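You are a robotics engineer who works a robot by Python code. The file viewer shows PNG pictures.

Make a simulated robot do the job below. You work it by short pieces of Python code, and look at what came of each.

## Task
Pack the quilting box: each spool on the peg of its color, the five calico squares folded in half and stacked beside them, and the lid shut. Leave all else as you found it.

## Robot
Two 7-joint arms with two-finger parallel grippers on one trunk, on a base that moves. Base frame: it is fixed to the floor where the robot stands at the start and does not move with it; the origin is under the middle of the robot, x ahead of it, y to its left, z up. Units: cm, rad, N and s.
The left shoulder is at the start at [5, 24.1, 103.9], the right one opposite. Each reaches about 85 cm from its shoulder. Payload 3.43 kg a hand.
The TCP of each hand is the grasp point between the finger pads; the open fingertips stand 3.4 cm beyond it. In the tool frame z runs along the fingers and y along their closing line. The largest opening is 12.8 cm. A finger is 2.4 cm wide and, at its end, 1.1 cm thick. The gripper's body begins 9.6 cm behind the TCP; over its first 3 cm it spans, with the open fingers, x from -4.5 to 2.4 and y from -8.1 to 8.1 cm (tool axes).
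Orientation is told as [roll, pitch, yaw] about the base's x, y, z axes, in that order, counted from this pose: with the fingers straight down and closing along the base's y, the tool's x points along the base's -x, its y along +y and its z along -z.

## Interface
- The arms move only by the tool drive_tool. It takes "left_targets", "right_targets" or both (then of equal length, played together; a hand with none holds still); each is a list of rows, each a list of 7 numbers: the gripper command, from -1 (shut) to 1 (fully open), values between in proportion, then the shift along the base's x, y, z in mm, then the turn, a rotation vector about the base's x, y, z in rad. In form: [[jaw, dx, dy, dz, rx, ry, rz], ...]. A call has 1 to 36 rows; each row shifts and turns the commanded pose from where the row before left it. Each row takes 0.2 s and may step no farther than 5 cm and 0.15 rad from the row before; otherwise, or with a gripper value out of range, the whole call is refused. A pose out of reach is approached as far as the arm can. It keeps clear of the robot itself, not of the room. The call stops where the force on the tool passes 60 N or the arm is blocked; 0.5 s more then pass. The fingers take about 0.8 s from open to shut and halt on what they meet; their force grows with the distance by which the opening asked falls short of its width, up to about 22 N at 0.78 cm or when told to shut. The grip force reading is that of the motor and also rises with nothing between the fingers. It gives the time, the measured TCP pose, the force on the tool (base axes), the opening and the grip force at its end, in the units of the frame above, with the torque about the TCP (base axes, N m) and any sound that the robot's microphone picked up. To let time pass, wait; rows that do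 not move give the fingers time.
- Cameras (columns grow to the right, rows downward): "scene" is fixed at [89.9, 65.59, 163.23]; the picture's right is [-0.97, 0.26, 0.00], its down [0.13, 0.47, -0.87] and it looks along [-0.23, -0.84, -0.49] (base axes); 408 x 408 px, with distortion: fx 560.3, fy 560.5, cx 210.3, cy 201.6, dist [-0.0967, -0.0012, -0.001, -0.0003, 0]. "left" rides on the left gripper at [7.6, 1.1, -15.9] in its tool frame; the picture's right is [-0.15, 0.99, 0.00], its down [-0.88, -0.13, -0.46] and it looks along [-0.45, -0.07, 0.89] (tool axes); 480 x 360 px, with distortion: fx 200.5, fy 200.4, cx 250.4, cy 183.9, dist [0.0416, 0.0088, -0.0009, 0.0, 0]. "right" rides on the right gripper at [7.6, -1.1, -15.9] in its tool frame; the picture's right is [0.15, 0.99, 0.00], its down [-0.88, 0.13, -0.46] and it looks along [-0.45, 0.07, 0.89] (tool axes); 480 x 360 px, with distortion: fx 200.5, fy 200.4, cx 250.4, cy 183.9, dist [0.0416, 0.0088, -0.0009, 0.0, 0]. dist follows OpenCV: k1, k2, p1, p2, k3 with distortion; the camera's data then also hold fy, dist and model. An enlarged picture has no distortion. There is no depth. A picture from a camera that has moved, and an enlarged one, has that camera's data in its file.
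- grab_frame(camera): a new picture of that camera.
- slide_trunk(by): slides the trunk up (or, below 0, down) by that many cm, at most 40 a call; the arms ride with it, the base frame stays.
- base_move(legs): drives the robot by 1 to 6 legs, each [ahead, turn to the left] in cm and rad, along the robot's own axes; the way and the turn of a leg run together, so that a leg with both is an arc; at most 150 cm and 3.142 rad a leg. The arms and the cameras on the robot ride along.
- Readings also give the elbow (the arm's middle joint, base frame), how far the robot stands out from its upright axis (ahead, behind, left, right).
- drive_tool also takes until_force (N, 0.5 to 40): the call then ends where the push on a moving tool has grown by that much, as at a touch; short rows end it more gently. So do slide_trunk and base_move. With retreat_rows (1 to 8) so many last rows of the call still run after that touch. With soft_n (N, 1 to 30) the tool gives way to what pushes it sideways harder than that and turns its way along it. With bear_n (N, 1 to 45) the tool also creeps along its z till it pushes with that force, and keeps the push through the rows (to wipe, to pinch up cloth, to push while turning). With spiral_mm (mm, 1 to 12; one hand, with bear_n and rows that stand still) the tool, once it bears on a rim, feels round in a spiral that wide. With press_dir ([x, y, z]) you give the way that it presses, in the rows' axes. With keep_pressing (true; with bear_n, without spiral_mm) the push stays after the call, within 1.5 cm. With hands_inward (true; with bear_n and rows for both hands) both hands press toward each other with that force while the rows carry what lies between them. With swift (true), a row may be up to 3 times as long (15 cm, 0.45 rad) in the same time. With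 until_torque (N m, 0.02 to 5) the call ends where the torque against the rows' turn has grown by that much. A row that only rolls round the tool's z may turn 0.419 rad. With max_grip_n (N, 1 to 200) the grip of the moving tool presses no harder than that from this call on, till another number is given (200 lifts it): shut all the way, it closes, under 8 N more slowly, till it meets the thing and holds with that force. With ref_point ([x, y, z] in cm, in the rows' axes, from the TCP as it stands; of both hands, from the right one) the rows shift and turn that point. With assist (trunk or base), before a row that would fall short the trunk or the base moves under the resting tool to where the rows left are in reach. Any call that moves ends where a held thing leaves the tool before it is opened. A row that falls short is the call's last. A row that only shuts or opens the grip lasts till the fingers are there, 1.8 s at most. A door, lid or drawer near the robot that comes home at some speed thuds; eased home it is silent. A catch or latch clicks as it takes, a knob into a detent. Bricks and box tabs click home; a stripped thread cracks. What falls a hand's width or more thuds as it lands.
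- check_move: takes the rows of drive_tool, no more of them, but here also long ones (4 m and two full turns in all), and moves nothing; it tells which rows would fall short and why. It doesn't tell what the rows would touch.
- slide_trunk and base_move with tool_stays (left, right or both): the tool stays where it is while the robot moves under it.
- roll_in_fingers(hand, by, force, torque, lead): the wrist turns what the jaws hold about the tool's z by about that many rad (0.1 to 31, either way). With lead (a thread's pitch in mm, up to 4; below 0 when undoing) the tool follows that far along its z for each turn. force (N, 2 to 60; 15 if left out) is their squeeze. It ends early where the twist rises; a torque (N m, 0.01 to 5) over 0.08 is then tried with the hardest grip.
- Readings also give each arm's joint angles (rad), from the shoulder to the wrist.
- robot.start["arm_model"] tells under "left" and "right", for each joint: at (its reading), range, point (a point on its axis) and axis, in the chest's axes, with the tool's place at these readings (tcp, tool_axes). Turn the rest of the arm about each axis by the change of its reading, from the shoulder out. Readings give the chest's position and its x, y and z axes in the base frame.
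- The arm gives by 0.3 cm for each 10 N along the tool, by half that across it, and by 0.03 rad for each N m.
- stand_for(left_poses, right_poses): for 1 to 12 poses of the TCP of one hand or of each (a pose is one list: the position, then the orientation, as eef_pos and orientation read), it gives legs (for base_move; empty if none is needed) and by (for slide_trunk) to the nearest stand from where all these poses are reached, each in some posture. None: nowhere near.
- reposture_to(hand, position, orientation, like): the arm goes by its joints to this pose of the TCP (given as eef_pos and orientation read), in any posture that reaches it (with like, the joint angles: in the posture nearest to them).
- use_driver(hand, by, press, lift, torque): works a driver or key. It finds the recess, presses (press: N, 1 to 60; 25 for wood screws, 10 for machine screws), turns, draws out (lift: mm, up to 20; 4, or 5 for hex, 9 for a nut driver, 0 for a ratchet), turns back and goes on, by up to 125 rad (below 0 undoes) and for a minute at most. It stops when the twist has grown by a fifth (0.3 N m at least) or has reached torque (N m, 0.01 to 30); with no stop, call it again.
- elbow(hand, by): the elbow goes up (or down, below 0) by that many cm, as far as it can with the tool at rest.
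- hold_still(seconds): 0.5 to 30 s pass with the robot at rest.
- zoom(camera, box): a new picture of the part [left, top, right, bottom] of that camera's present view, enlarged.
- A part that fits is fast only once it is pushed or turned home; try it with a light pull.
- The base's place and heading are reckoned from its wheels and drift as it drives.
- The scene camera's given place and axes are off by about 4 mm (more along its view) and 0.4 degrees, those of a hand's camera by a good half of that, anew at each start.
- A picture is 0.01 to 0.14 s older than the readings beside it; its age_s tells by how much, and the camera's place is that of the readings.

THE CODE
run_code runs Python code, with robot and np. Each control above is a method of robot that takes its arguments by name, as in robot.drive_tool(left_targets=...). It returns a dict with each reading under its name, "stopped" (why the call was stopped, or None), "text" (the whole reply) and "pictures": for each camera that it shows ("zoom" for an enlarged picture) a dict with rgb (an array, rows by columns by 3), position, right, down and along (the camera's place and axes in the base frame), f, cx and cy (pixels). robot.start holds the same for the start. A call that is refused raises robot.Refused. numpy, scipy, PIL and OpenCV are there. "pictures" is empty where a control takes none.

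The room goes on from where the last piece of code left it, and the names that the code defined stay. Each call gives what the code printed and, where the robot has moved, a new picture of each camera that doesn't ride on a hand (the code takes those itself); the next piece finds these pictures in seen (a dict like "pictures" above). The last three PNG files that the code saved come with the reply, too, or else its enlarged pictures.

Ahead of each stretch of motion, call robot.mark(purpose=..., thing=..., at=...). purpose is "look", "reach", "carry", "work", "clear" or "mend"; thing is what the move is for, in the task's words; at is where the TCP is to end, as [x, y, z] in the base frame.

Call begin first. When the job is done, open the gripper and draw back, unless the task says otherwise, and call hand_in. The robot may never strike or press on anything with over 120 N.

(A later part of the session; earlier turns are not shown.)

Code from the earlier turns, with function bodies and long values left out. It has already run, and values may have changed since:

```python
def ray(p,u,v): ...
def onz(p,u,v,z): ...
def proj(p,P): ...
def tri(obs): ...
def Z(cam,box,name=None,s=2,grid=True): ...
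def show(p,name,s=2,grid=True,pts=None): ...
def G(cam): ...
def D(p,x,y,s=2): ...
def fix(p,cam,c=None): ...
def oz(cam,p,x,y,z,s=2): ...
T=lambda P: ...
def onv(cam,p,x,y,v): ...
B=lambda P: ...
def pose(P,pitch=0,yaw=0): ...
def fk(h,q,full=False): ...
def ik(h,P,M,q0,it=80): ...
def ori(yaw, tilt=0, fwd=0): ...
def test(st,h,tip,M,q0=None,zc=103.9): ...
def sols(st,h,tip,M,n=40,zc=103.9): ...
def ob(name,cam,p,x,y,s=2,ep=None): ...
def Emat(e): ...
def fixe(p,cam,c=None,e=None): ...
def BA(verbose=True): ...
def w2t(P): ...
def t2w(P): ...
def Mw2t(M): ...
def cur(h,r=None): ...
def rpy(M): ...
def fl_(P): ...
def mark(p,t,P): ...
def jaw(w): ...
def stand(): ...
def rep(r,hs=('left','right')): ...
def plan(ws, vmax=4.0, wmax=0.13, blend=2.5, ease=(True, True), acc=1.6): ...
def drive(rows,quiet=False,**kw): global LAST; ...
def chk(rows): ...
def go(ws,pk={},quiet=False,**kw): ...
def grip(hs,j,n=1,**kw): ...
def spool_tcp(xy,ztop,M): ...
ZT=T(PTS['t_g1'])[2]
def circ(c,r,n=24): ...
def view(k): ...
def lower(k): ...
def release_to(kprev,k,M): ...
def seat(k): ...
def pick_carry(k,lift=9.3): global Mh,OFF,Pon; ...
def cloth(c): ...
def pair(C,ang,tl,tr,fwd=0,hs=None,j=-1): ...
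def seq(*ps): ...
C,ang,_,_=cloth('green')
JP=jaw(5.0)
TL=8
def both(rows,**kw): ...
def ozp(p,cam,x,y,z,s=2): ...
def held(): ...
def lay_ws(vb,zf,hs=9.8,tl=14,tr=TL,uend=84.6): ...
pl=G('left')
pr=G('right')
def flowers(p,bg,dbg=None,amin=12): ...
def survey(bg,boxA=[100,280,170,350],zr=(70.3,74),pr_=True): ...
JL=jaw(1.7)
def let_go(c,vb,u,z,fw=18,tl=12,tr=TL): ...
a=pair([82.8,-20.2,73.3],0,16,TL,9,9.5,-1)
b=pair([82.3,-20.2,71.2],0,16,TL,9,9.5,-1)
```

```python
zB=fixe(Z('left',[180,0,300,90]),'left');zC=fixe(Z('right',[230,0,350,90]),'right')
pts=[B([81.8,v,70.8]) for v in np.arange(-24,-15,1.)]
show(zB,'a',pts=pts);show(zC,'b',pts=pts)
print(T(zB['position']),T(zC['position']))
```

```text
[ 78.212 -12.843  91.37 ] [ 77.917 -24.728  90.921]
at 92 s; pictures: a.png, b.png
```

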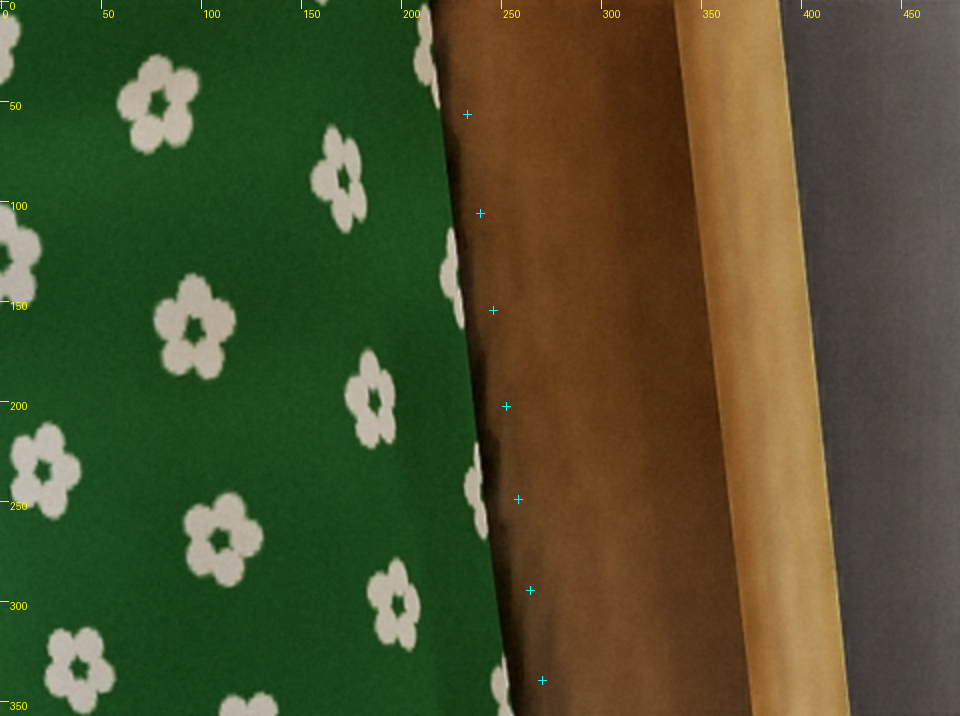

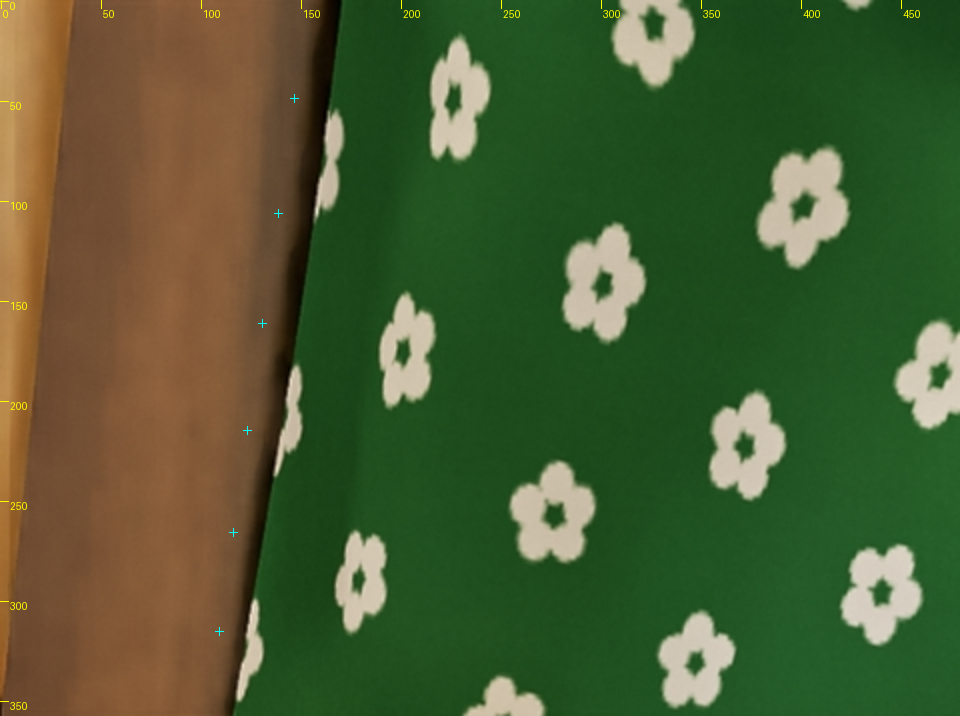

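```python
def approach(c,via,tl=TL,tr=TL,vm=None):
    global C,ang
    C,ang,_,_=cloth(c)
    a=pair(C+[0,0,9],ang,tl,tr,j=JP);b=pair(C+[0,0,.35],ang,tl,tr,j=JP)
    mark('reach',c+' calico square',b['right'][0])
    go(seq(*via,a,b),pk=dict(vmax=vm or [2.5]*len(via)+[4.2,2.3],blend=1.8))
def pinch(c,n=7):
    mark('work',c+' calico square',cur('right')[0]-[0,0,.4])
    both([[JP,0,0,-2,0,0,0]]+[[JP,0,0,0,0,0,0]]*4+[[-1,0,0,0,0,0,0]]*2,bear_n=n,press_dir=[0,0,-1])
    global pl,pr
    pl=Z('left',[130,60,390,255],'a');pr=Z('right',[110,60,370,255],'b')
mark('clear','green calico square',cur('right')[0]+[0,0,9])
approach('yellow',[pair([81.5,-20.2,80.5],0,14,TL,9,9.6,-1)])
Z('scene',[80,255,190,365],'c')
pinch('yellow')
```

```text
t=95.8 stopped=None
 left P=[59.68 20.86 74.03] tip=[59.66 20.38 70.66] z=[-0.006 -0.139 -0.99 ] y=[-1.     0.018  0.004] F=[-0.8, 3.2, 0.6] open=5.01 gf=0.0 q=[ 1.72  0.8  -1.99  2.3  -1.68  1.13 -0.11]
 right P=[59.36  0.14 73.94] tip=[59.36  0.6  70.57] z=[-0.001  0.138 -0.99 ] y=[ 1.    -0.015 -0.003] F=[-0.2, 0.9, 1.9] open=5.04 gf=0.1 q=[ 1.44  0.61 -1.68  2.22 -1.78  1.35  0.07]
 ! left joints allow a turn about the tool's z of: [2.793, -3.142]
 ! right joints allow a turn about the tool's z of: [2.967, -3.142]
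t=102.2 stopped=None
 left P=[59.7  20.82 73.63] tip=[59.7  20.35 70.26] z=[-0.001 -0.138 -0.99 ] y=[-1.     0.019 -0.002] F=[-2.0, -1.4, 5.2] open=0.18 gf=22.1 q=[ 1.71  0.8  -1.99  2.29 -1.7   1.13 -0.1 ]
 right P=[59.4   0.18 73.64] tip=[59.4   0.66 70.27] z=[-0.001  0.141 -0.99 ] y=[ 1.    -0.013 -0.003] F=[-0.3, 1.7, 8.5] open=0.21 gf=4.2 q=[ 1.43  0.61 -1.68  2.22 -1.78  1.35  0.06]
 ! left joints allow a turn about the tool's z of: [2.793, -3.142]
 ! right joints allow a turn about the tool's z of: [2.967, -3.142]
at 102 s; pictures: scene, c.png, a.png, b.png
```

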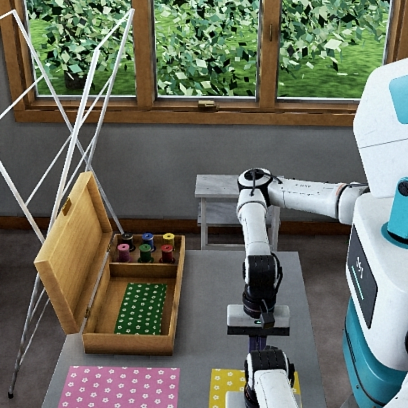

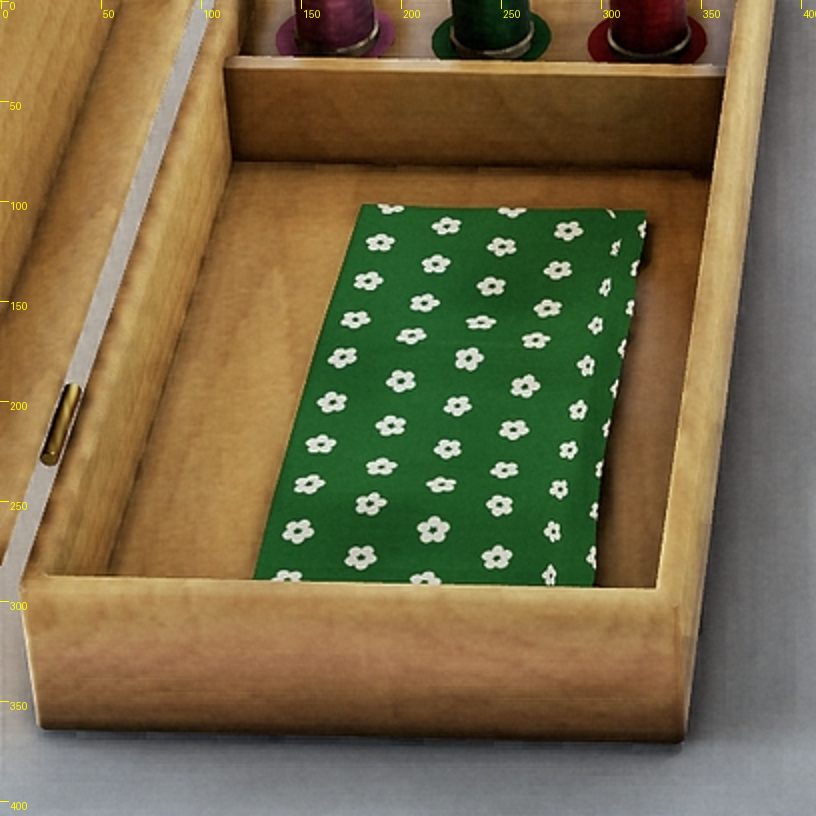

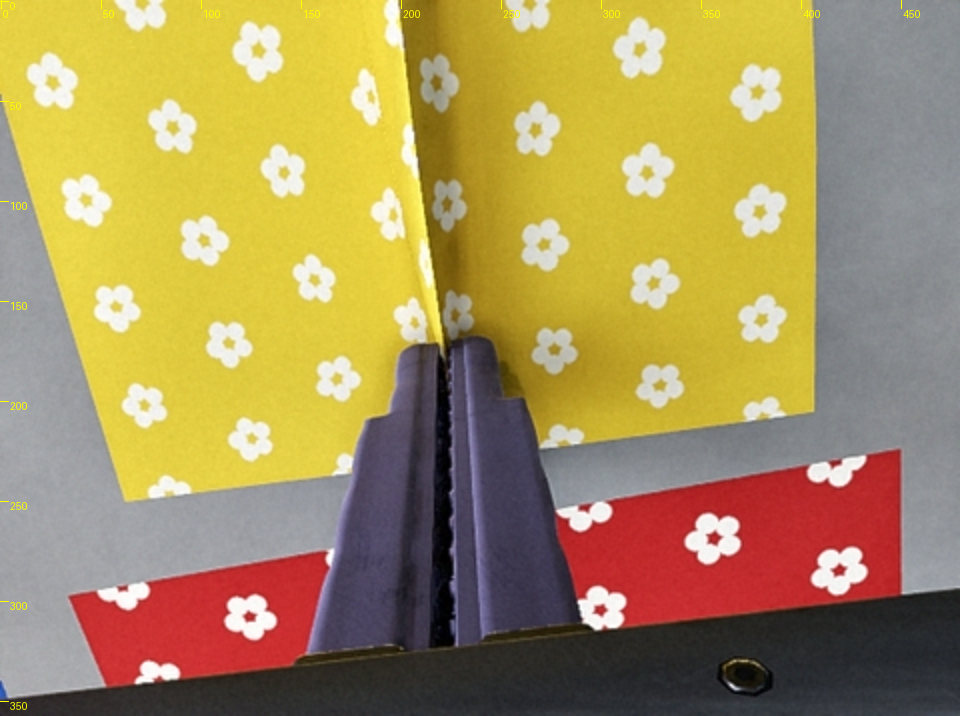

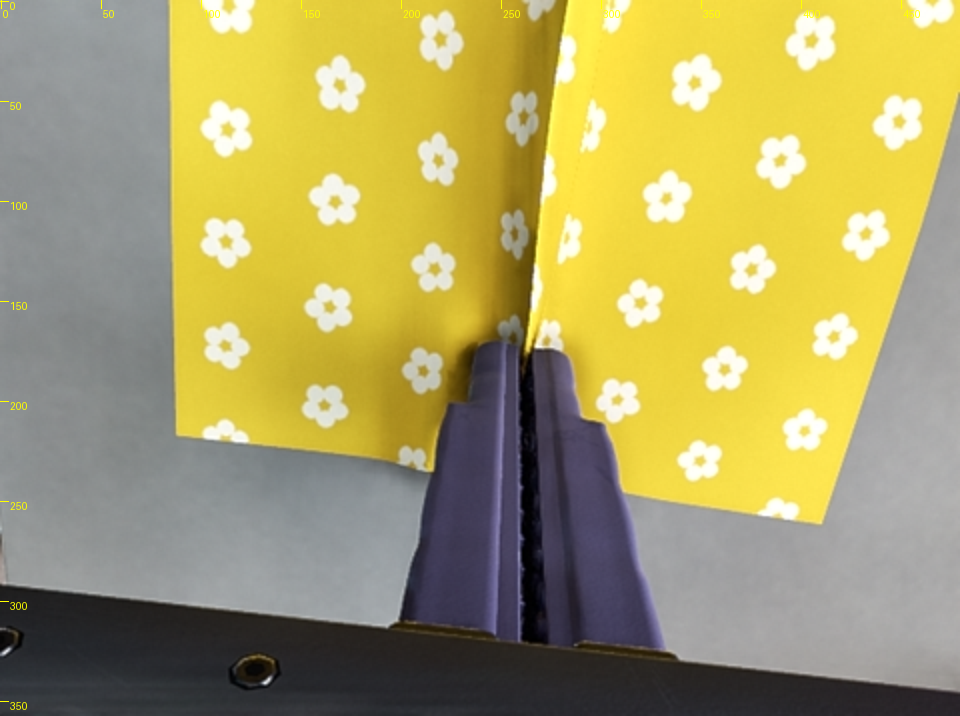

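```python
cs=[ozp(pl,'left',124,501,ZT),ozp(pl,'left',814,411,ZT),ozp(pr,'right',176,435,ZT),ozp(pr,'right',822,523,ZT)];print(cs)
c0,hs=held();print(c0,hs,np.mean(cs,0)-c0)
def carry(c,vb,via=None,hs=9.95):
    c0,_=held()
    mid=via or [pair([(c0[0]+92)/2-3,(c0[1]+vb)/2+2,89.8],ang/2,10,TL,14,hs)]
    ws=seq(pair([c0[0],c0[1],83],ang,TL,TL,0,hs),*mid,pair([93,vb,88.5],0,14,TL,39,hs))
    mark('carry',c+' calico square',ws['right'][-1][0])
    go(ws,pk=dict(vmax=[2.2]+[3.2]*(len(mid)+1),blend=2.5,acc=3))
    show(G('left'),'a');show(G('right'),'b');Z('scene',[70,230,190,365],'c')
VB=-20.3-(np.mean(cs,0)-c0)[1];print(VB)
carry('yellow',VB)
```

```text
[array([69.927, 22.387, 70.2  ]), array([49.899, 22.816, 70.2  ]), array([49.865, -2.088, 70.2  ]), array([69.065, -2.475, 70.2  ])]
[59.548 10.505 70.268] 9.849043949963782 [ 0.141 -0.345 -0.068]
-19.954898677660143
t=107.3 stopped=None
 left P=[90.84 -9.18 91.2 ] tip=[ 92.9  -10.01  88.62] z=[ 0.605 -0.244 -0.758] y=[-0.781 -0.    -0.624] F=[0.9, 2.9, -0.9] open=0.18 gf=22.2 q=[ 1.83 -0.22 -1.82  0.94 -1.73  0.98 -0.35]
 right P=[ 90.83 -30.36  91.07] tip=[ 92.94 -29.89  88.45] z=[ 0.621  0.136 -0.772] y=[0.779 0.002 0.627] F=[0.6, 2.2, 1.0] open=0.21 gf=3.6 q=[ 1.56  1.11 -1.39  1.53 -1.73  1.07 -1.18]
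 ! left joints allow a turn about the tool's z of: [2.618, -3.491]
 ! right joints allow a turn about the tool's z of: [4.189, -1.745]
at 108 s; pictures: scene, a.png, b.png, c.png
```

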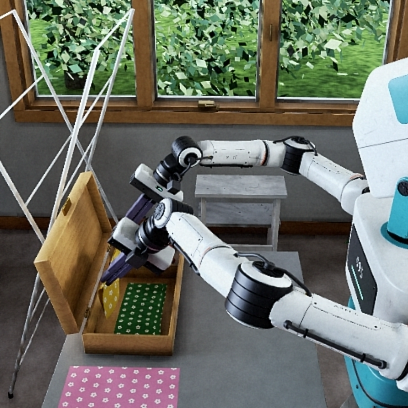

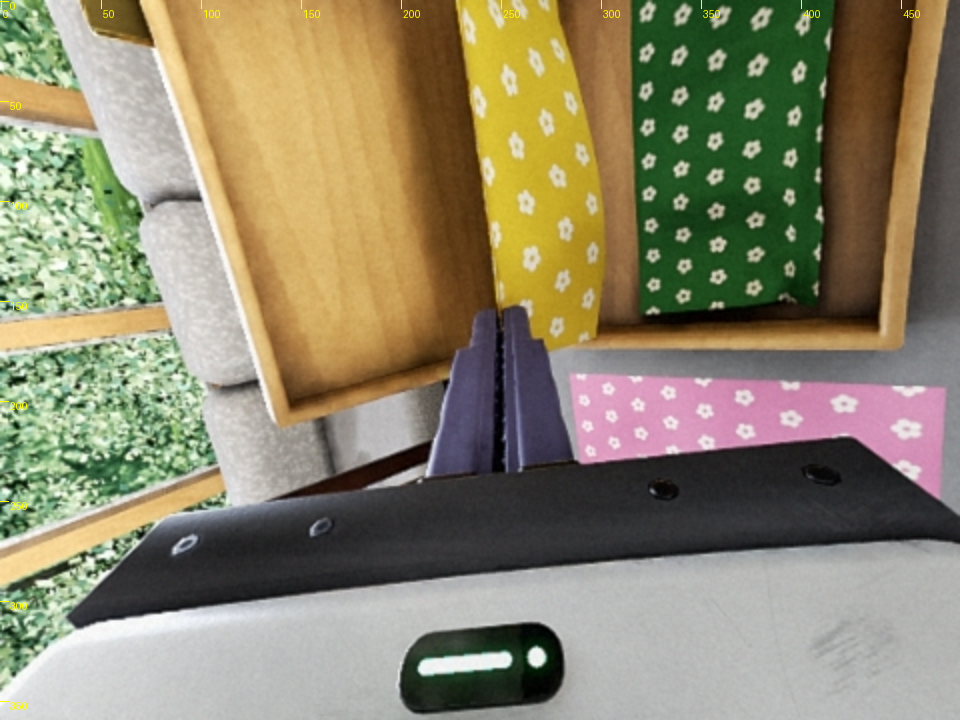

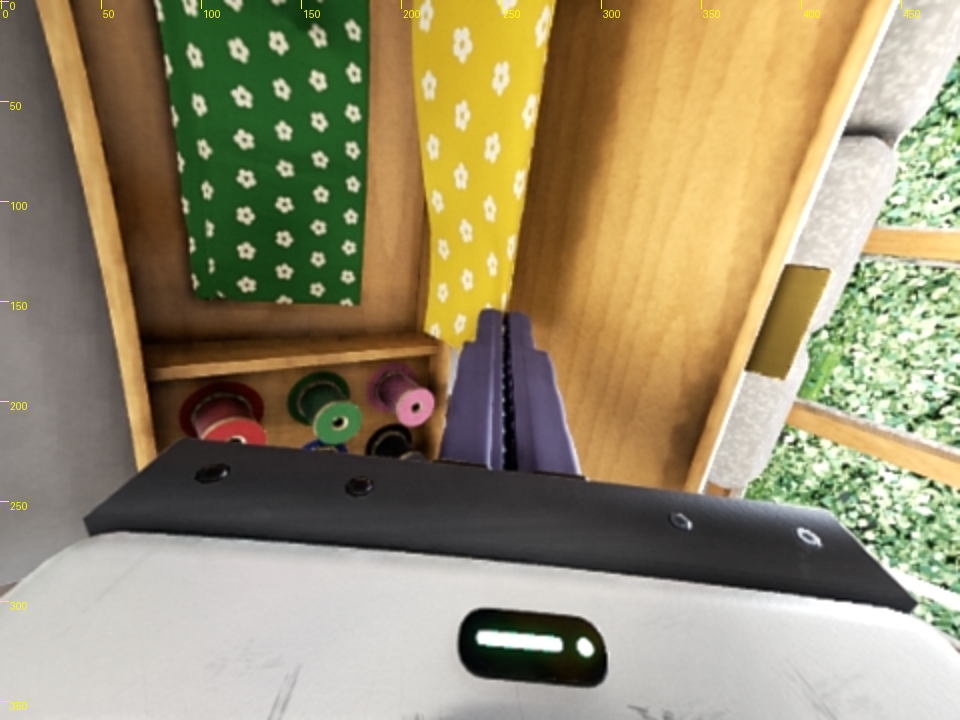

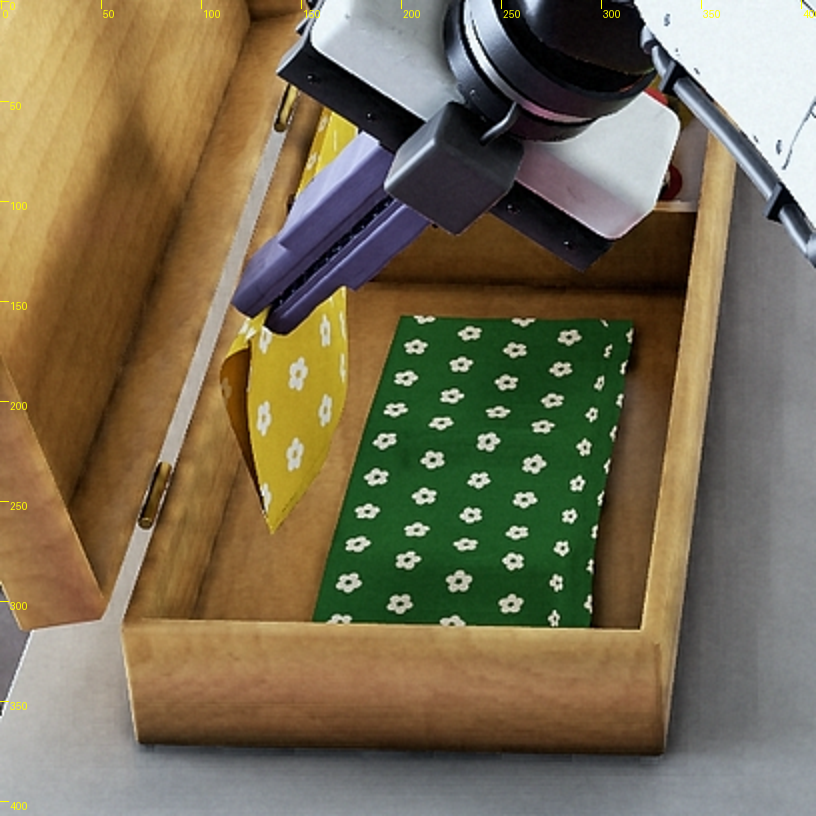

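```python
Z('left',[310,90,430,180],'a');Z('right',[75,85,195,175],'b');Z('scene',[115,275,175,335],'c')
```

```text
at 111 s; pictures: a.png, b.png, c.png
```

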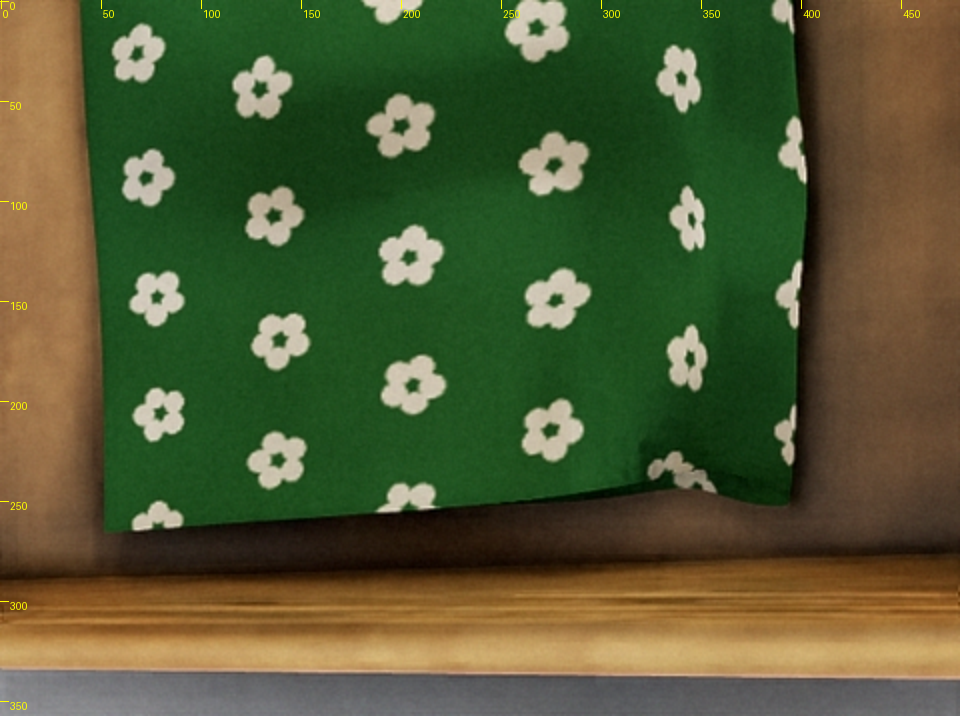

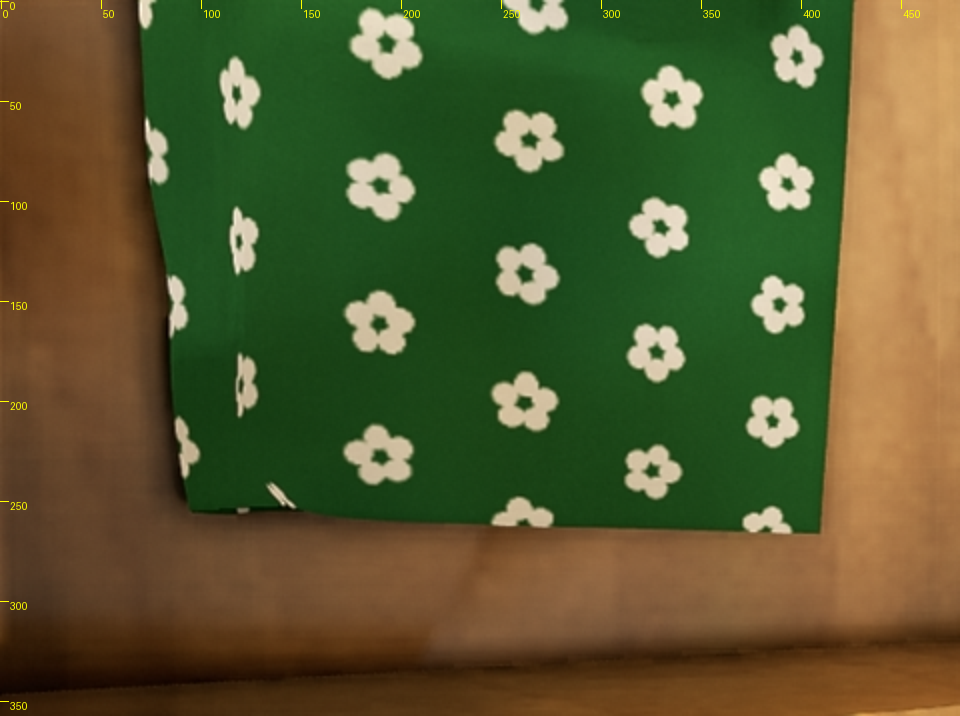

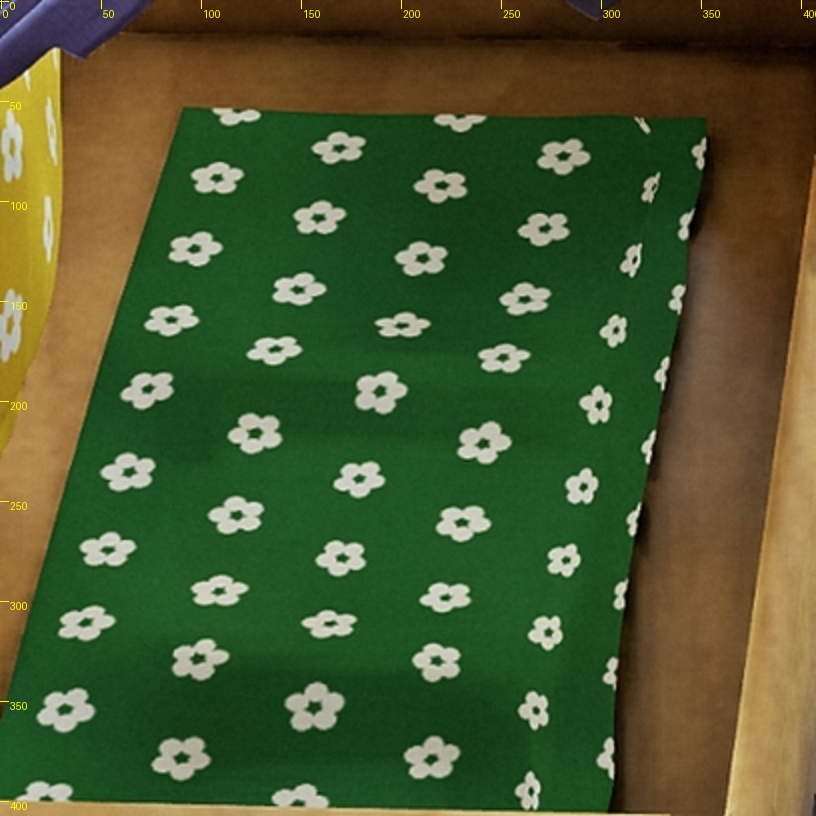

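```python
def lay(c,vb,zf,hs=9.95,tl=14,tr=TL,uend=83.5,zend=2.6,fend=27):
    ws=seq(pair([94.6,vb,zf+13],0,tl,tr,40,hs),pair([96.2,vb,zf+10],0,tl,tr,40,hs),pair([92.5,vb,zf+9.3],0,tl,tr,38,hs),pair([88.8,vb,zf+7.7],0,tl,tr,35,hs),pair([85.6,vb,zf+5.1],0,tl,tr,31,hs),pair([uend,vb,zf+zend],0,12,tr,fend,hs))
    mark('work',c+' calico square',ws['right'][-1][0])
    go(ws,pk=dict(vmax=[1.8,1.3,1.4,1.4,1.4,1.2],blend=1.2,acc=2))
lay('yellow',VB,70.7)
survey('yellow',zr=(70.3,73.5))
```

```text
t=115.6 stopped=None
 left P=[82.03 -9.3  76.44] tip=[ 83.56 -10.    73.49] z=[ 0.452 -0.207 -0.868] y=[-0.887 -0.001 -0.462] F=[2.6, 0.2, 0.9] open=0.18 gf=22.3 q=[ 1.66 -0.22 -1.94  1.17 -1.82  0.97 -0.07]
 right P=[ 81.93 -30.44  76.43] tip=[ 83.46 -29.96  73.43] z=[ 0.45   0.14  -0.882] y=[ 0.891 -0.002  0.455] F=[1.3, 0.9, 1.1] open=0.21 gf=4.6 q=[ 1.31  1.26 -1.46  1.74 -1.78  0.96 -1.08]
 ! left joints allow a turn about the tool's z of: [2.967, -3.491]
 ! right joints allow a turn about the tool's z of: [4.014, -1.92]
(84.0 -20.2 73.20)
(86.0 -21.7 71.80) (86.1 -18.9 71.90) (86.2 -16.2 72.00) (86.1 -13.6 71.90)
(88.2 -28.7 70.80) (88.3 -25.9 70.90) (88.4 -23.1 71.00) (88.5 -20.4 71.10) (88.6 -17.7 71.50) (88.6 -15.0 71.30)
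(90.9 -30.2 70.90) (91.0 -27.4 70.90) (91.1 -24.6 70.90) (91.2 -21.8 70.90) (91.3 -19.1 71.20) (91.3 -16.3 71.40)
(91.4 -13.7 70.90)
at 116 s; pictures: scene, a.png, b.png, c.png
```

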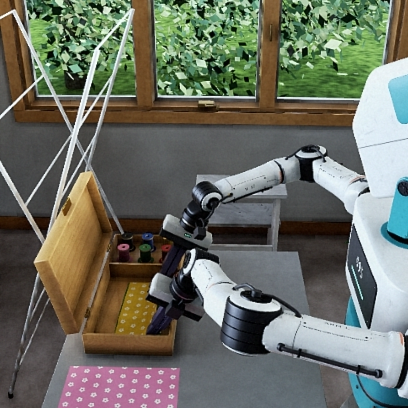

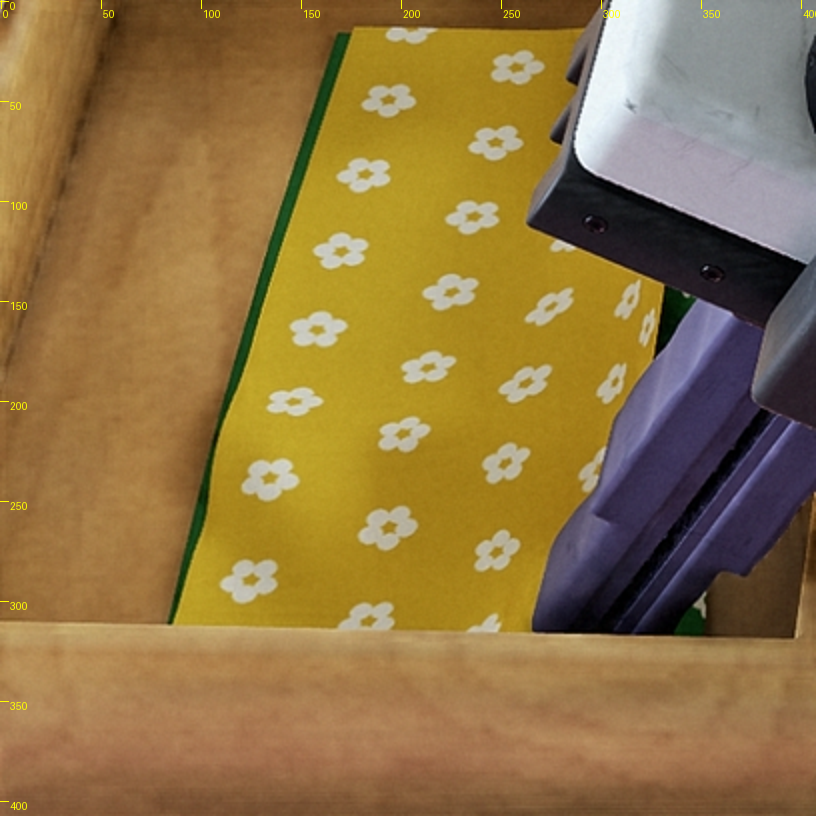

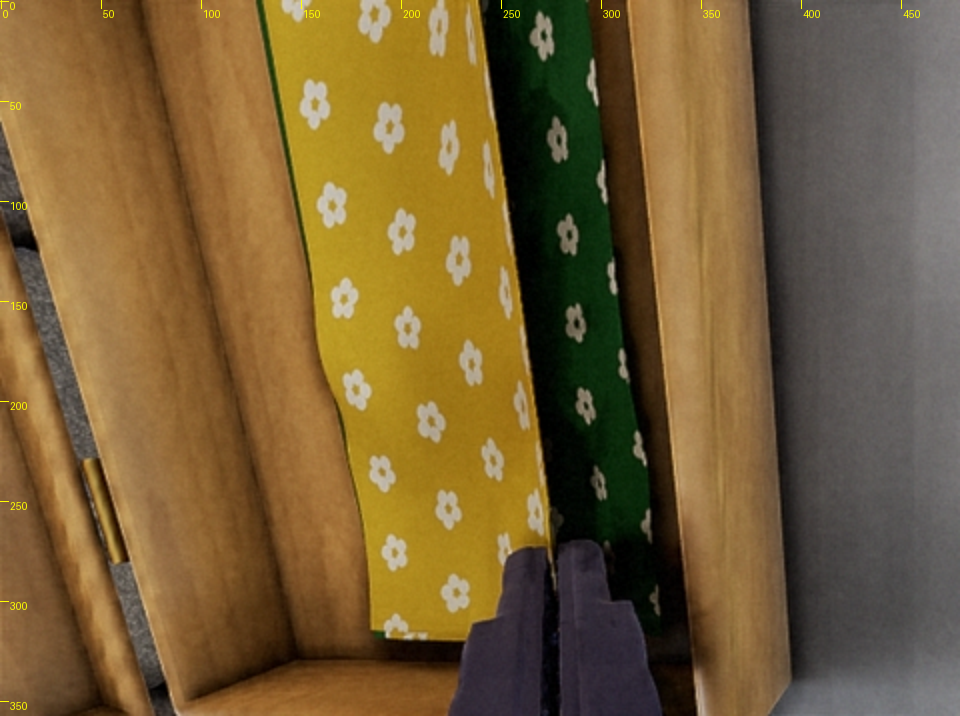

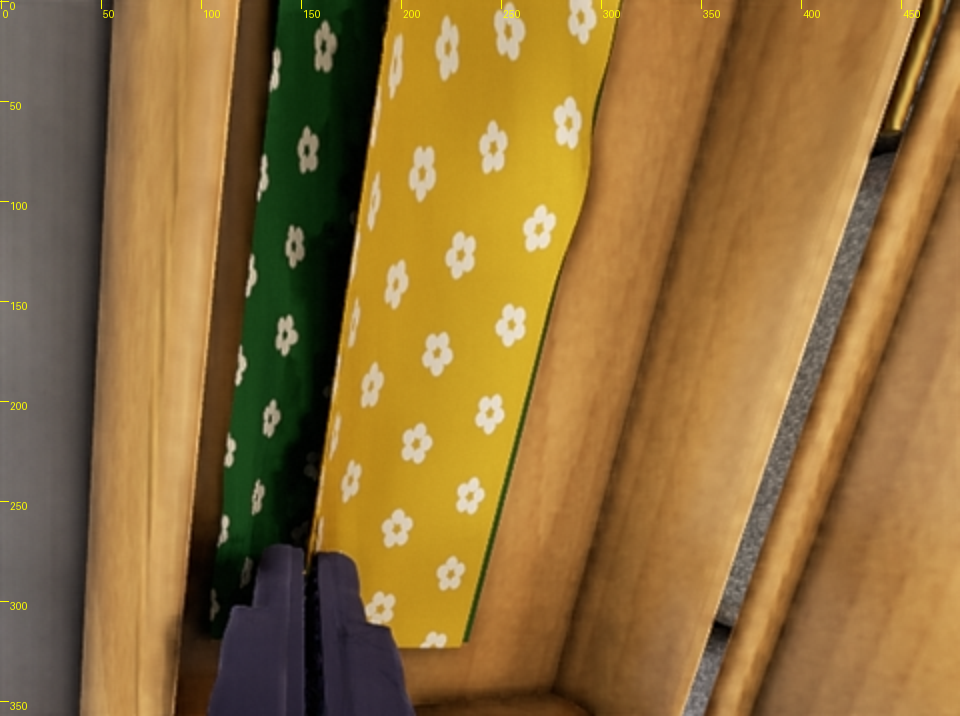

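```python
def open_in_box(c,vb,u,z,fw=27,tl=12,tr=TL):
    up=pair([u-1.0,vb,81],0,tl,tr,fw-6,9.9,JL)
    mark('clear',c+' calico square',up['right'][0])
    rows,_=plan(seq(pair([u+.4,vb,z+.1],0,tl,tr,fw,9.95,JL)),vmax=.25,ease=(False,False))
    drive(rows,quiet=True)
    return [pair([u-.8,vb,z+2.8],0,tl,tr,fw-2,9.95,JL),up]
via=open_in_box('yellow',VB,83.5,73.3)
approach('pink',via,vm=[1.4,2.5,4.2,2.3])
Z('scene',[80,255,190,365],'c')
show(G('left'),'a');show(G('right'),'b')
```

```text
t=120.5 stopped=None
 left P=[88.32 20.89 74.02] tip=[88.32 20.41 70.65] z=[-0.    -0.141 -0.99 ] y=[-1.    -0.02   0.003] F=[-0.9, 1.3, 1.3] open=4.98 gf=0.0 q=[ 1.54  0.32 -1.76  0.92 -1.36  1.31 -0.98]
 right P=[88.62  0.09 74.02] tip=[88.61  0.56 70.65] z=[-0.003  0.138 -0.99 ] y=[ 1.     0.022 -0.   ] F=[-0.1, 0.1, 1.4] open=5.01 gf=0.2 q=[ 1.44  0.15 -1.52  0.79 -1.57  1.41 -0.96]
 ! left joints allow a turn about the tool's z of: [1.92, -4.014]
 ! right joints allow a turn about the tool's z of: [3.84, -1.92]
at 121 s; pictures: scene, c.png, a.png, b.png
```

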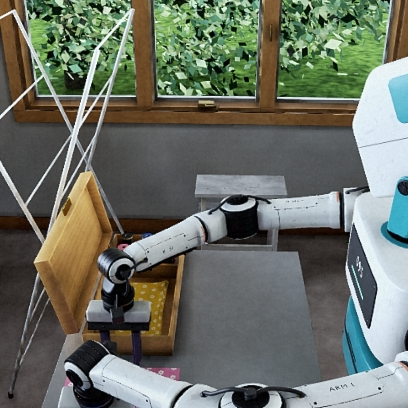

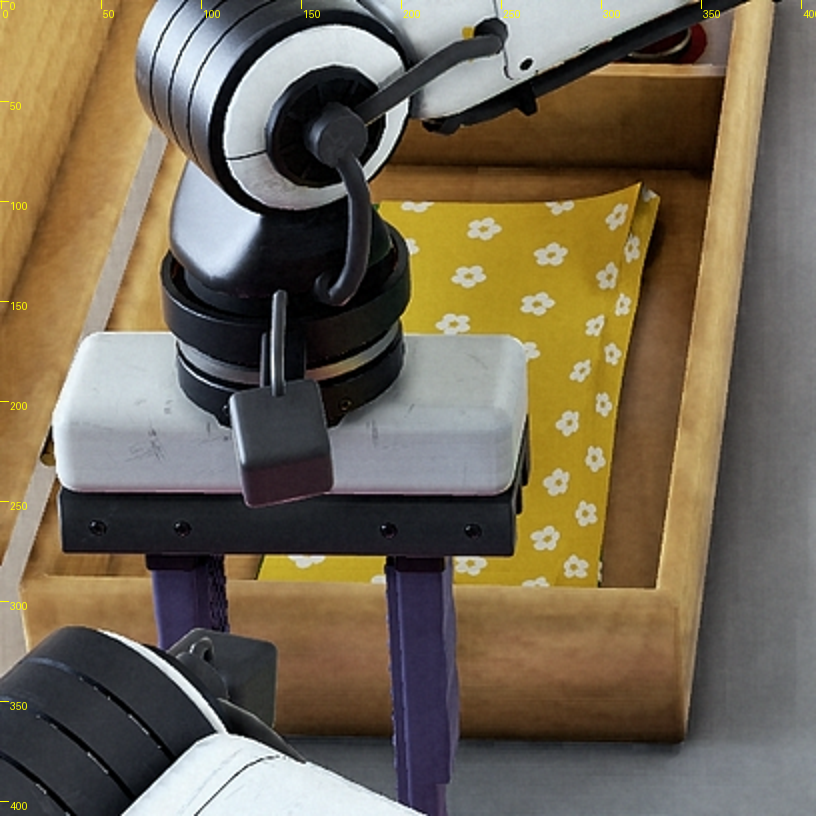

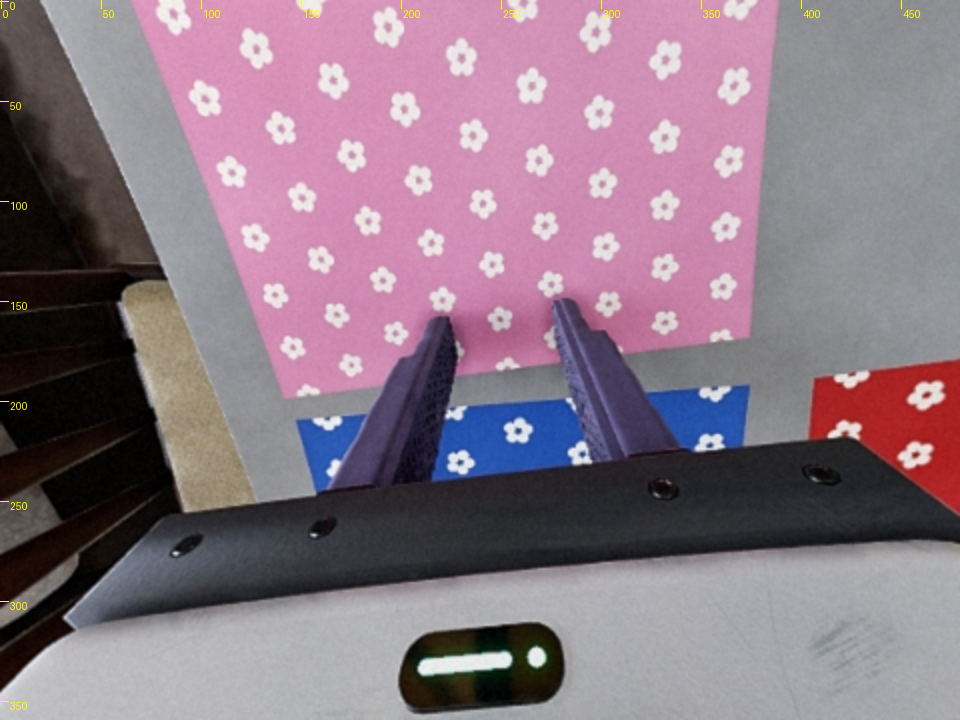

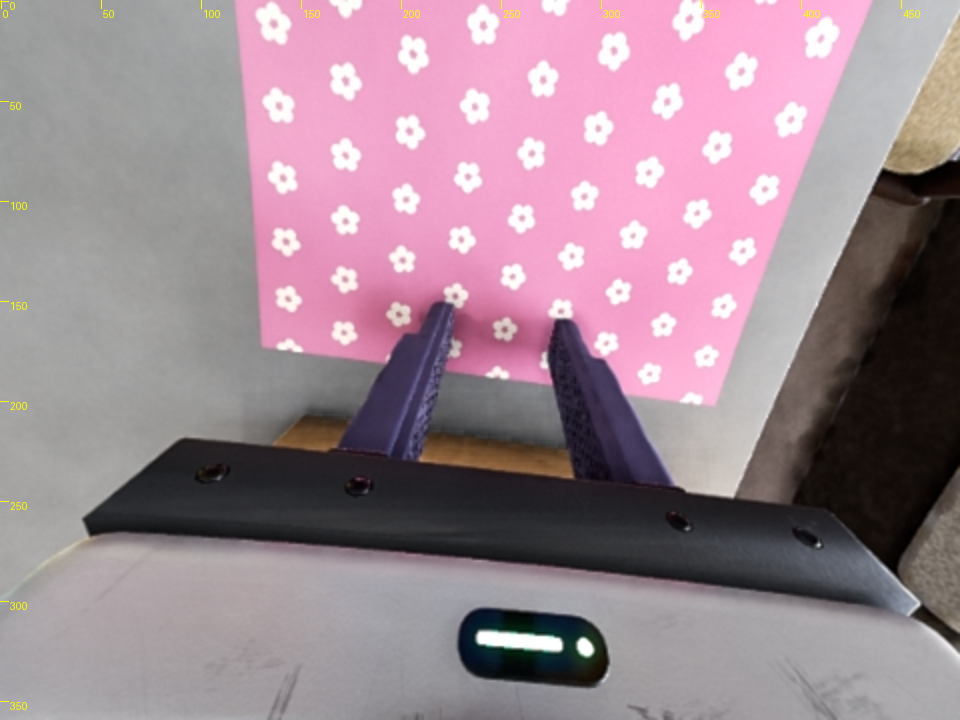

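```python
zY=Z('scene',[128,272,188,340],'a')
```

```text
at 121 s; pictures: a.png
```

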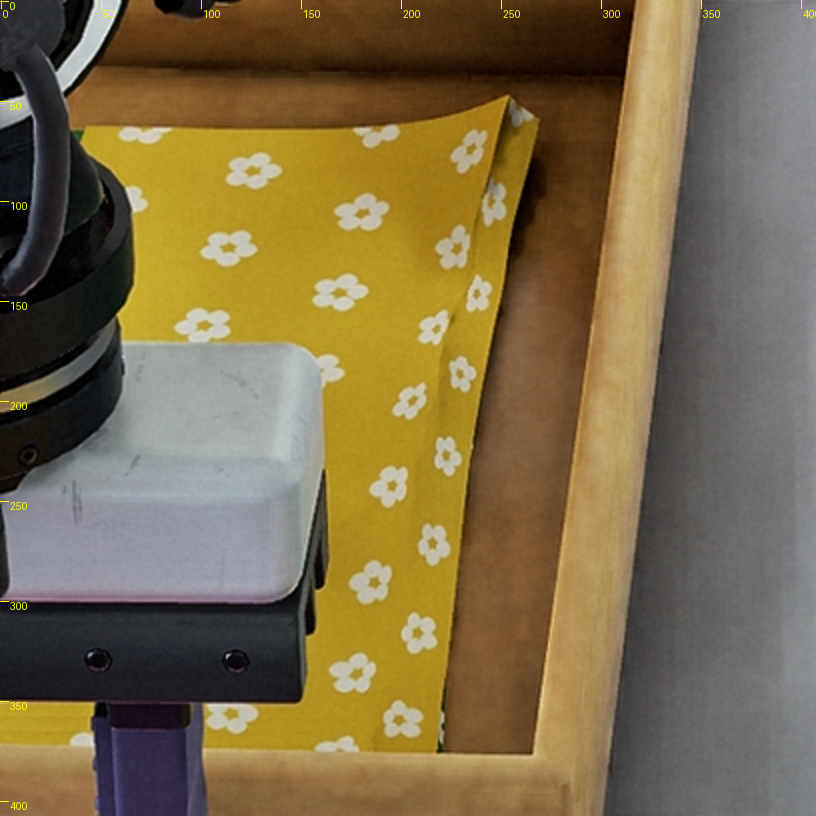

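```python
def pinch(c,n=7):
    global pl,pr
    mark('work',c+' calico square',cur('right')[0]-[0,0,.4])
    both([[JP,0,0,-2,0,0,0]]+[[JP,0,0,0,0,0,0]]*4+[[-1,0,0,0,0,0,0]]*2,bear_n=n,max_grip_n=200)
    pl=Z('left',[130,60,390,255],'a');pr=Z('right',[110,60,370,255],'b')
pinch('pink')
```

```text
t=126.9 stopped=None
 left P=[88.33 20.77 73.63] tip=[88.34 20.28 70.26] z=[ 0.    -0.143 -0.99 ] y=[-1.    -0.017  0.002] F=[-0.3, 3.0, 6.8] open=0.21 gf=3.6 q=[ 1.52  0.31 -1.76  0.92 -1.36  1.31 -0.98]
 right P=[88.6   0.23 73.65] tip=[88.6   0.7  70.28] z=[-0.     0.138 -0.99 ] y=[1.    0.022 0.003] F=[-0.3, 0.3, 6.8] open=0.18 gf=22.1 q=[ 1.43  0.14 -1.53  0.78 -1.57  1.41 -0.97]
 ! left joints allow a turn about the tool's z of: [1.92, -4.014]
 ! right joints allow a turn about the tool's z of: [3.84, -1.92]
at 127 s; pictures: scene, a.png, b.png
```

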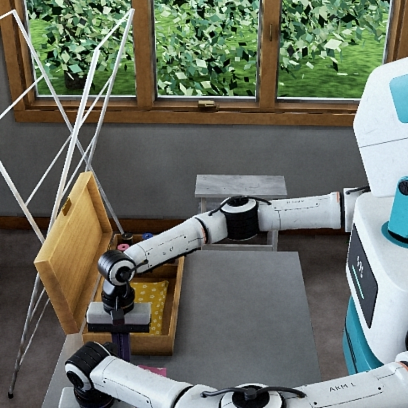

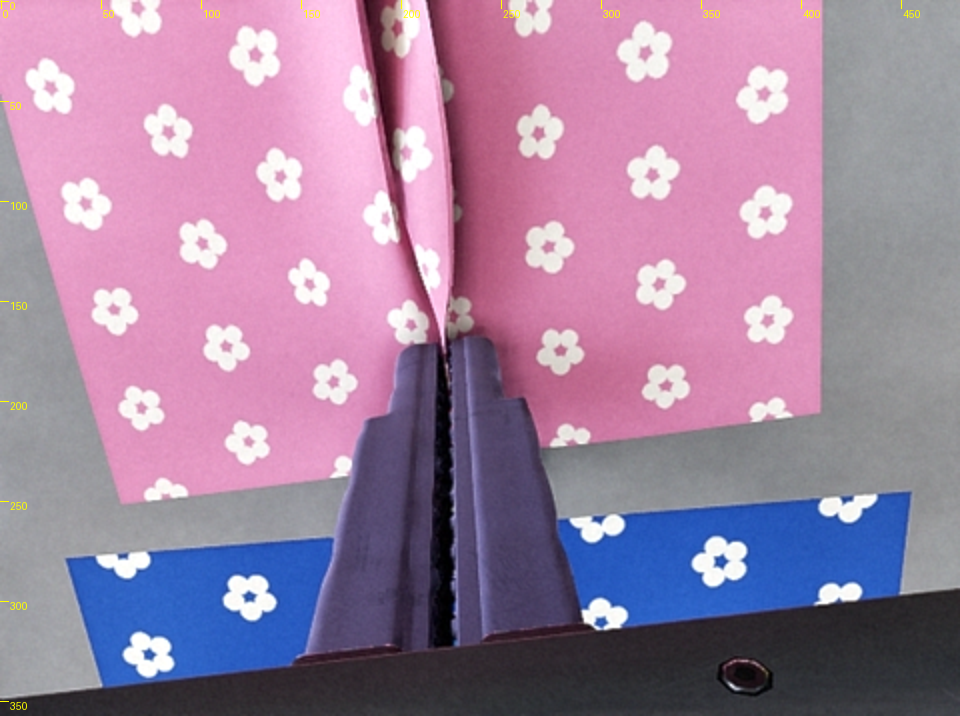

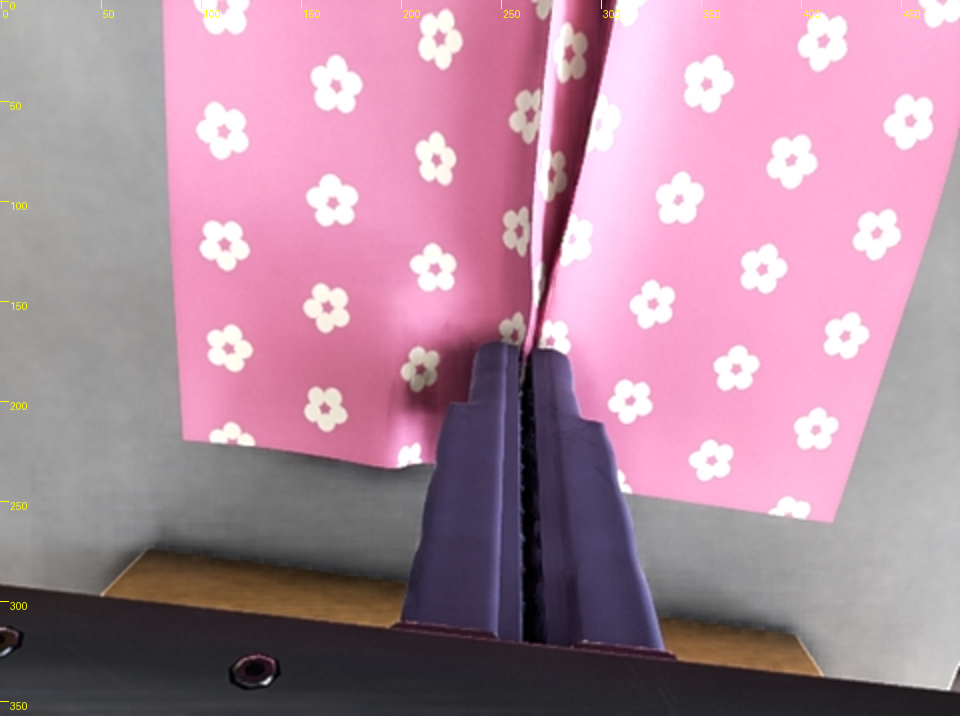

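```python
mark('mend','pink calico square',cur('right')[0])
both([[JP,0,0,0,0,0,0]]*3,bear_n=6)
Z('left',[130,60,390,255],'a');Z('right',[110,60,370,255],'b')
```

```text
t=128.5 stopped=None
 left P=[88.29 20.69 73.63] tip=[88.29 20.21 70.26] z=[ 0.    -0.143 -0.99 ] y=[-1.    -0.017  0.002] F=[0.3, 0.6, 5.6] open=4.95 gf=0.0 q=[ 1.52  0.31 -1.76  0.92 -1.36  1.31 -0.98]
 right P=[88.67  0.22 73.65] tip=[88.66  0.69 70.28] z=[-0.001  0.14  -0.99 ] y=[1.    0.024 0.002] F=[1.3, 0.3, 5.8] open=4.95 gf=0.0 q=[ 1.43  0.14 -1.53  0.77 -1.57  1.41 -0.97]
 ! left joints allow a turn about the tool's z of: [1.92, -4.014]
 ! right joints allow a turn about the tool's z of: [3.84, -1.92]
at 129 s; pictures: scene, a.png, b.png
```

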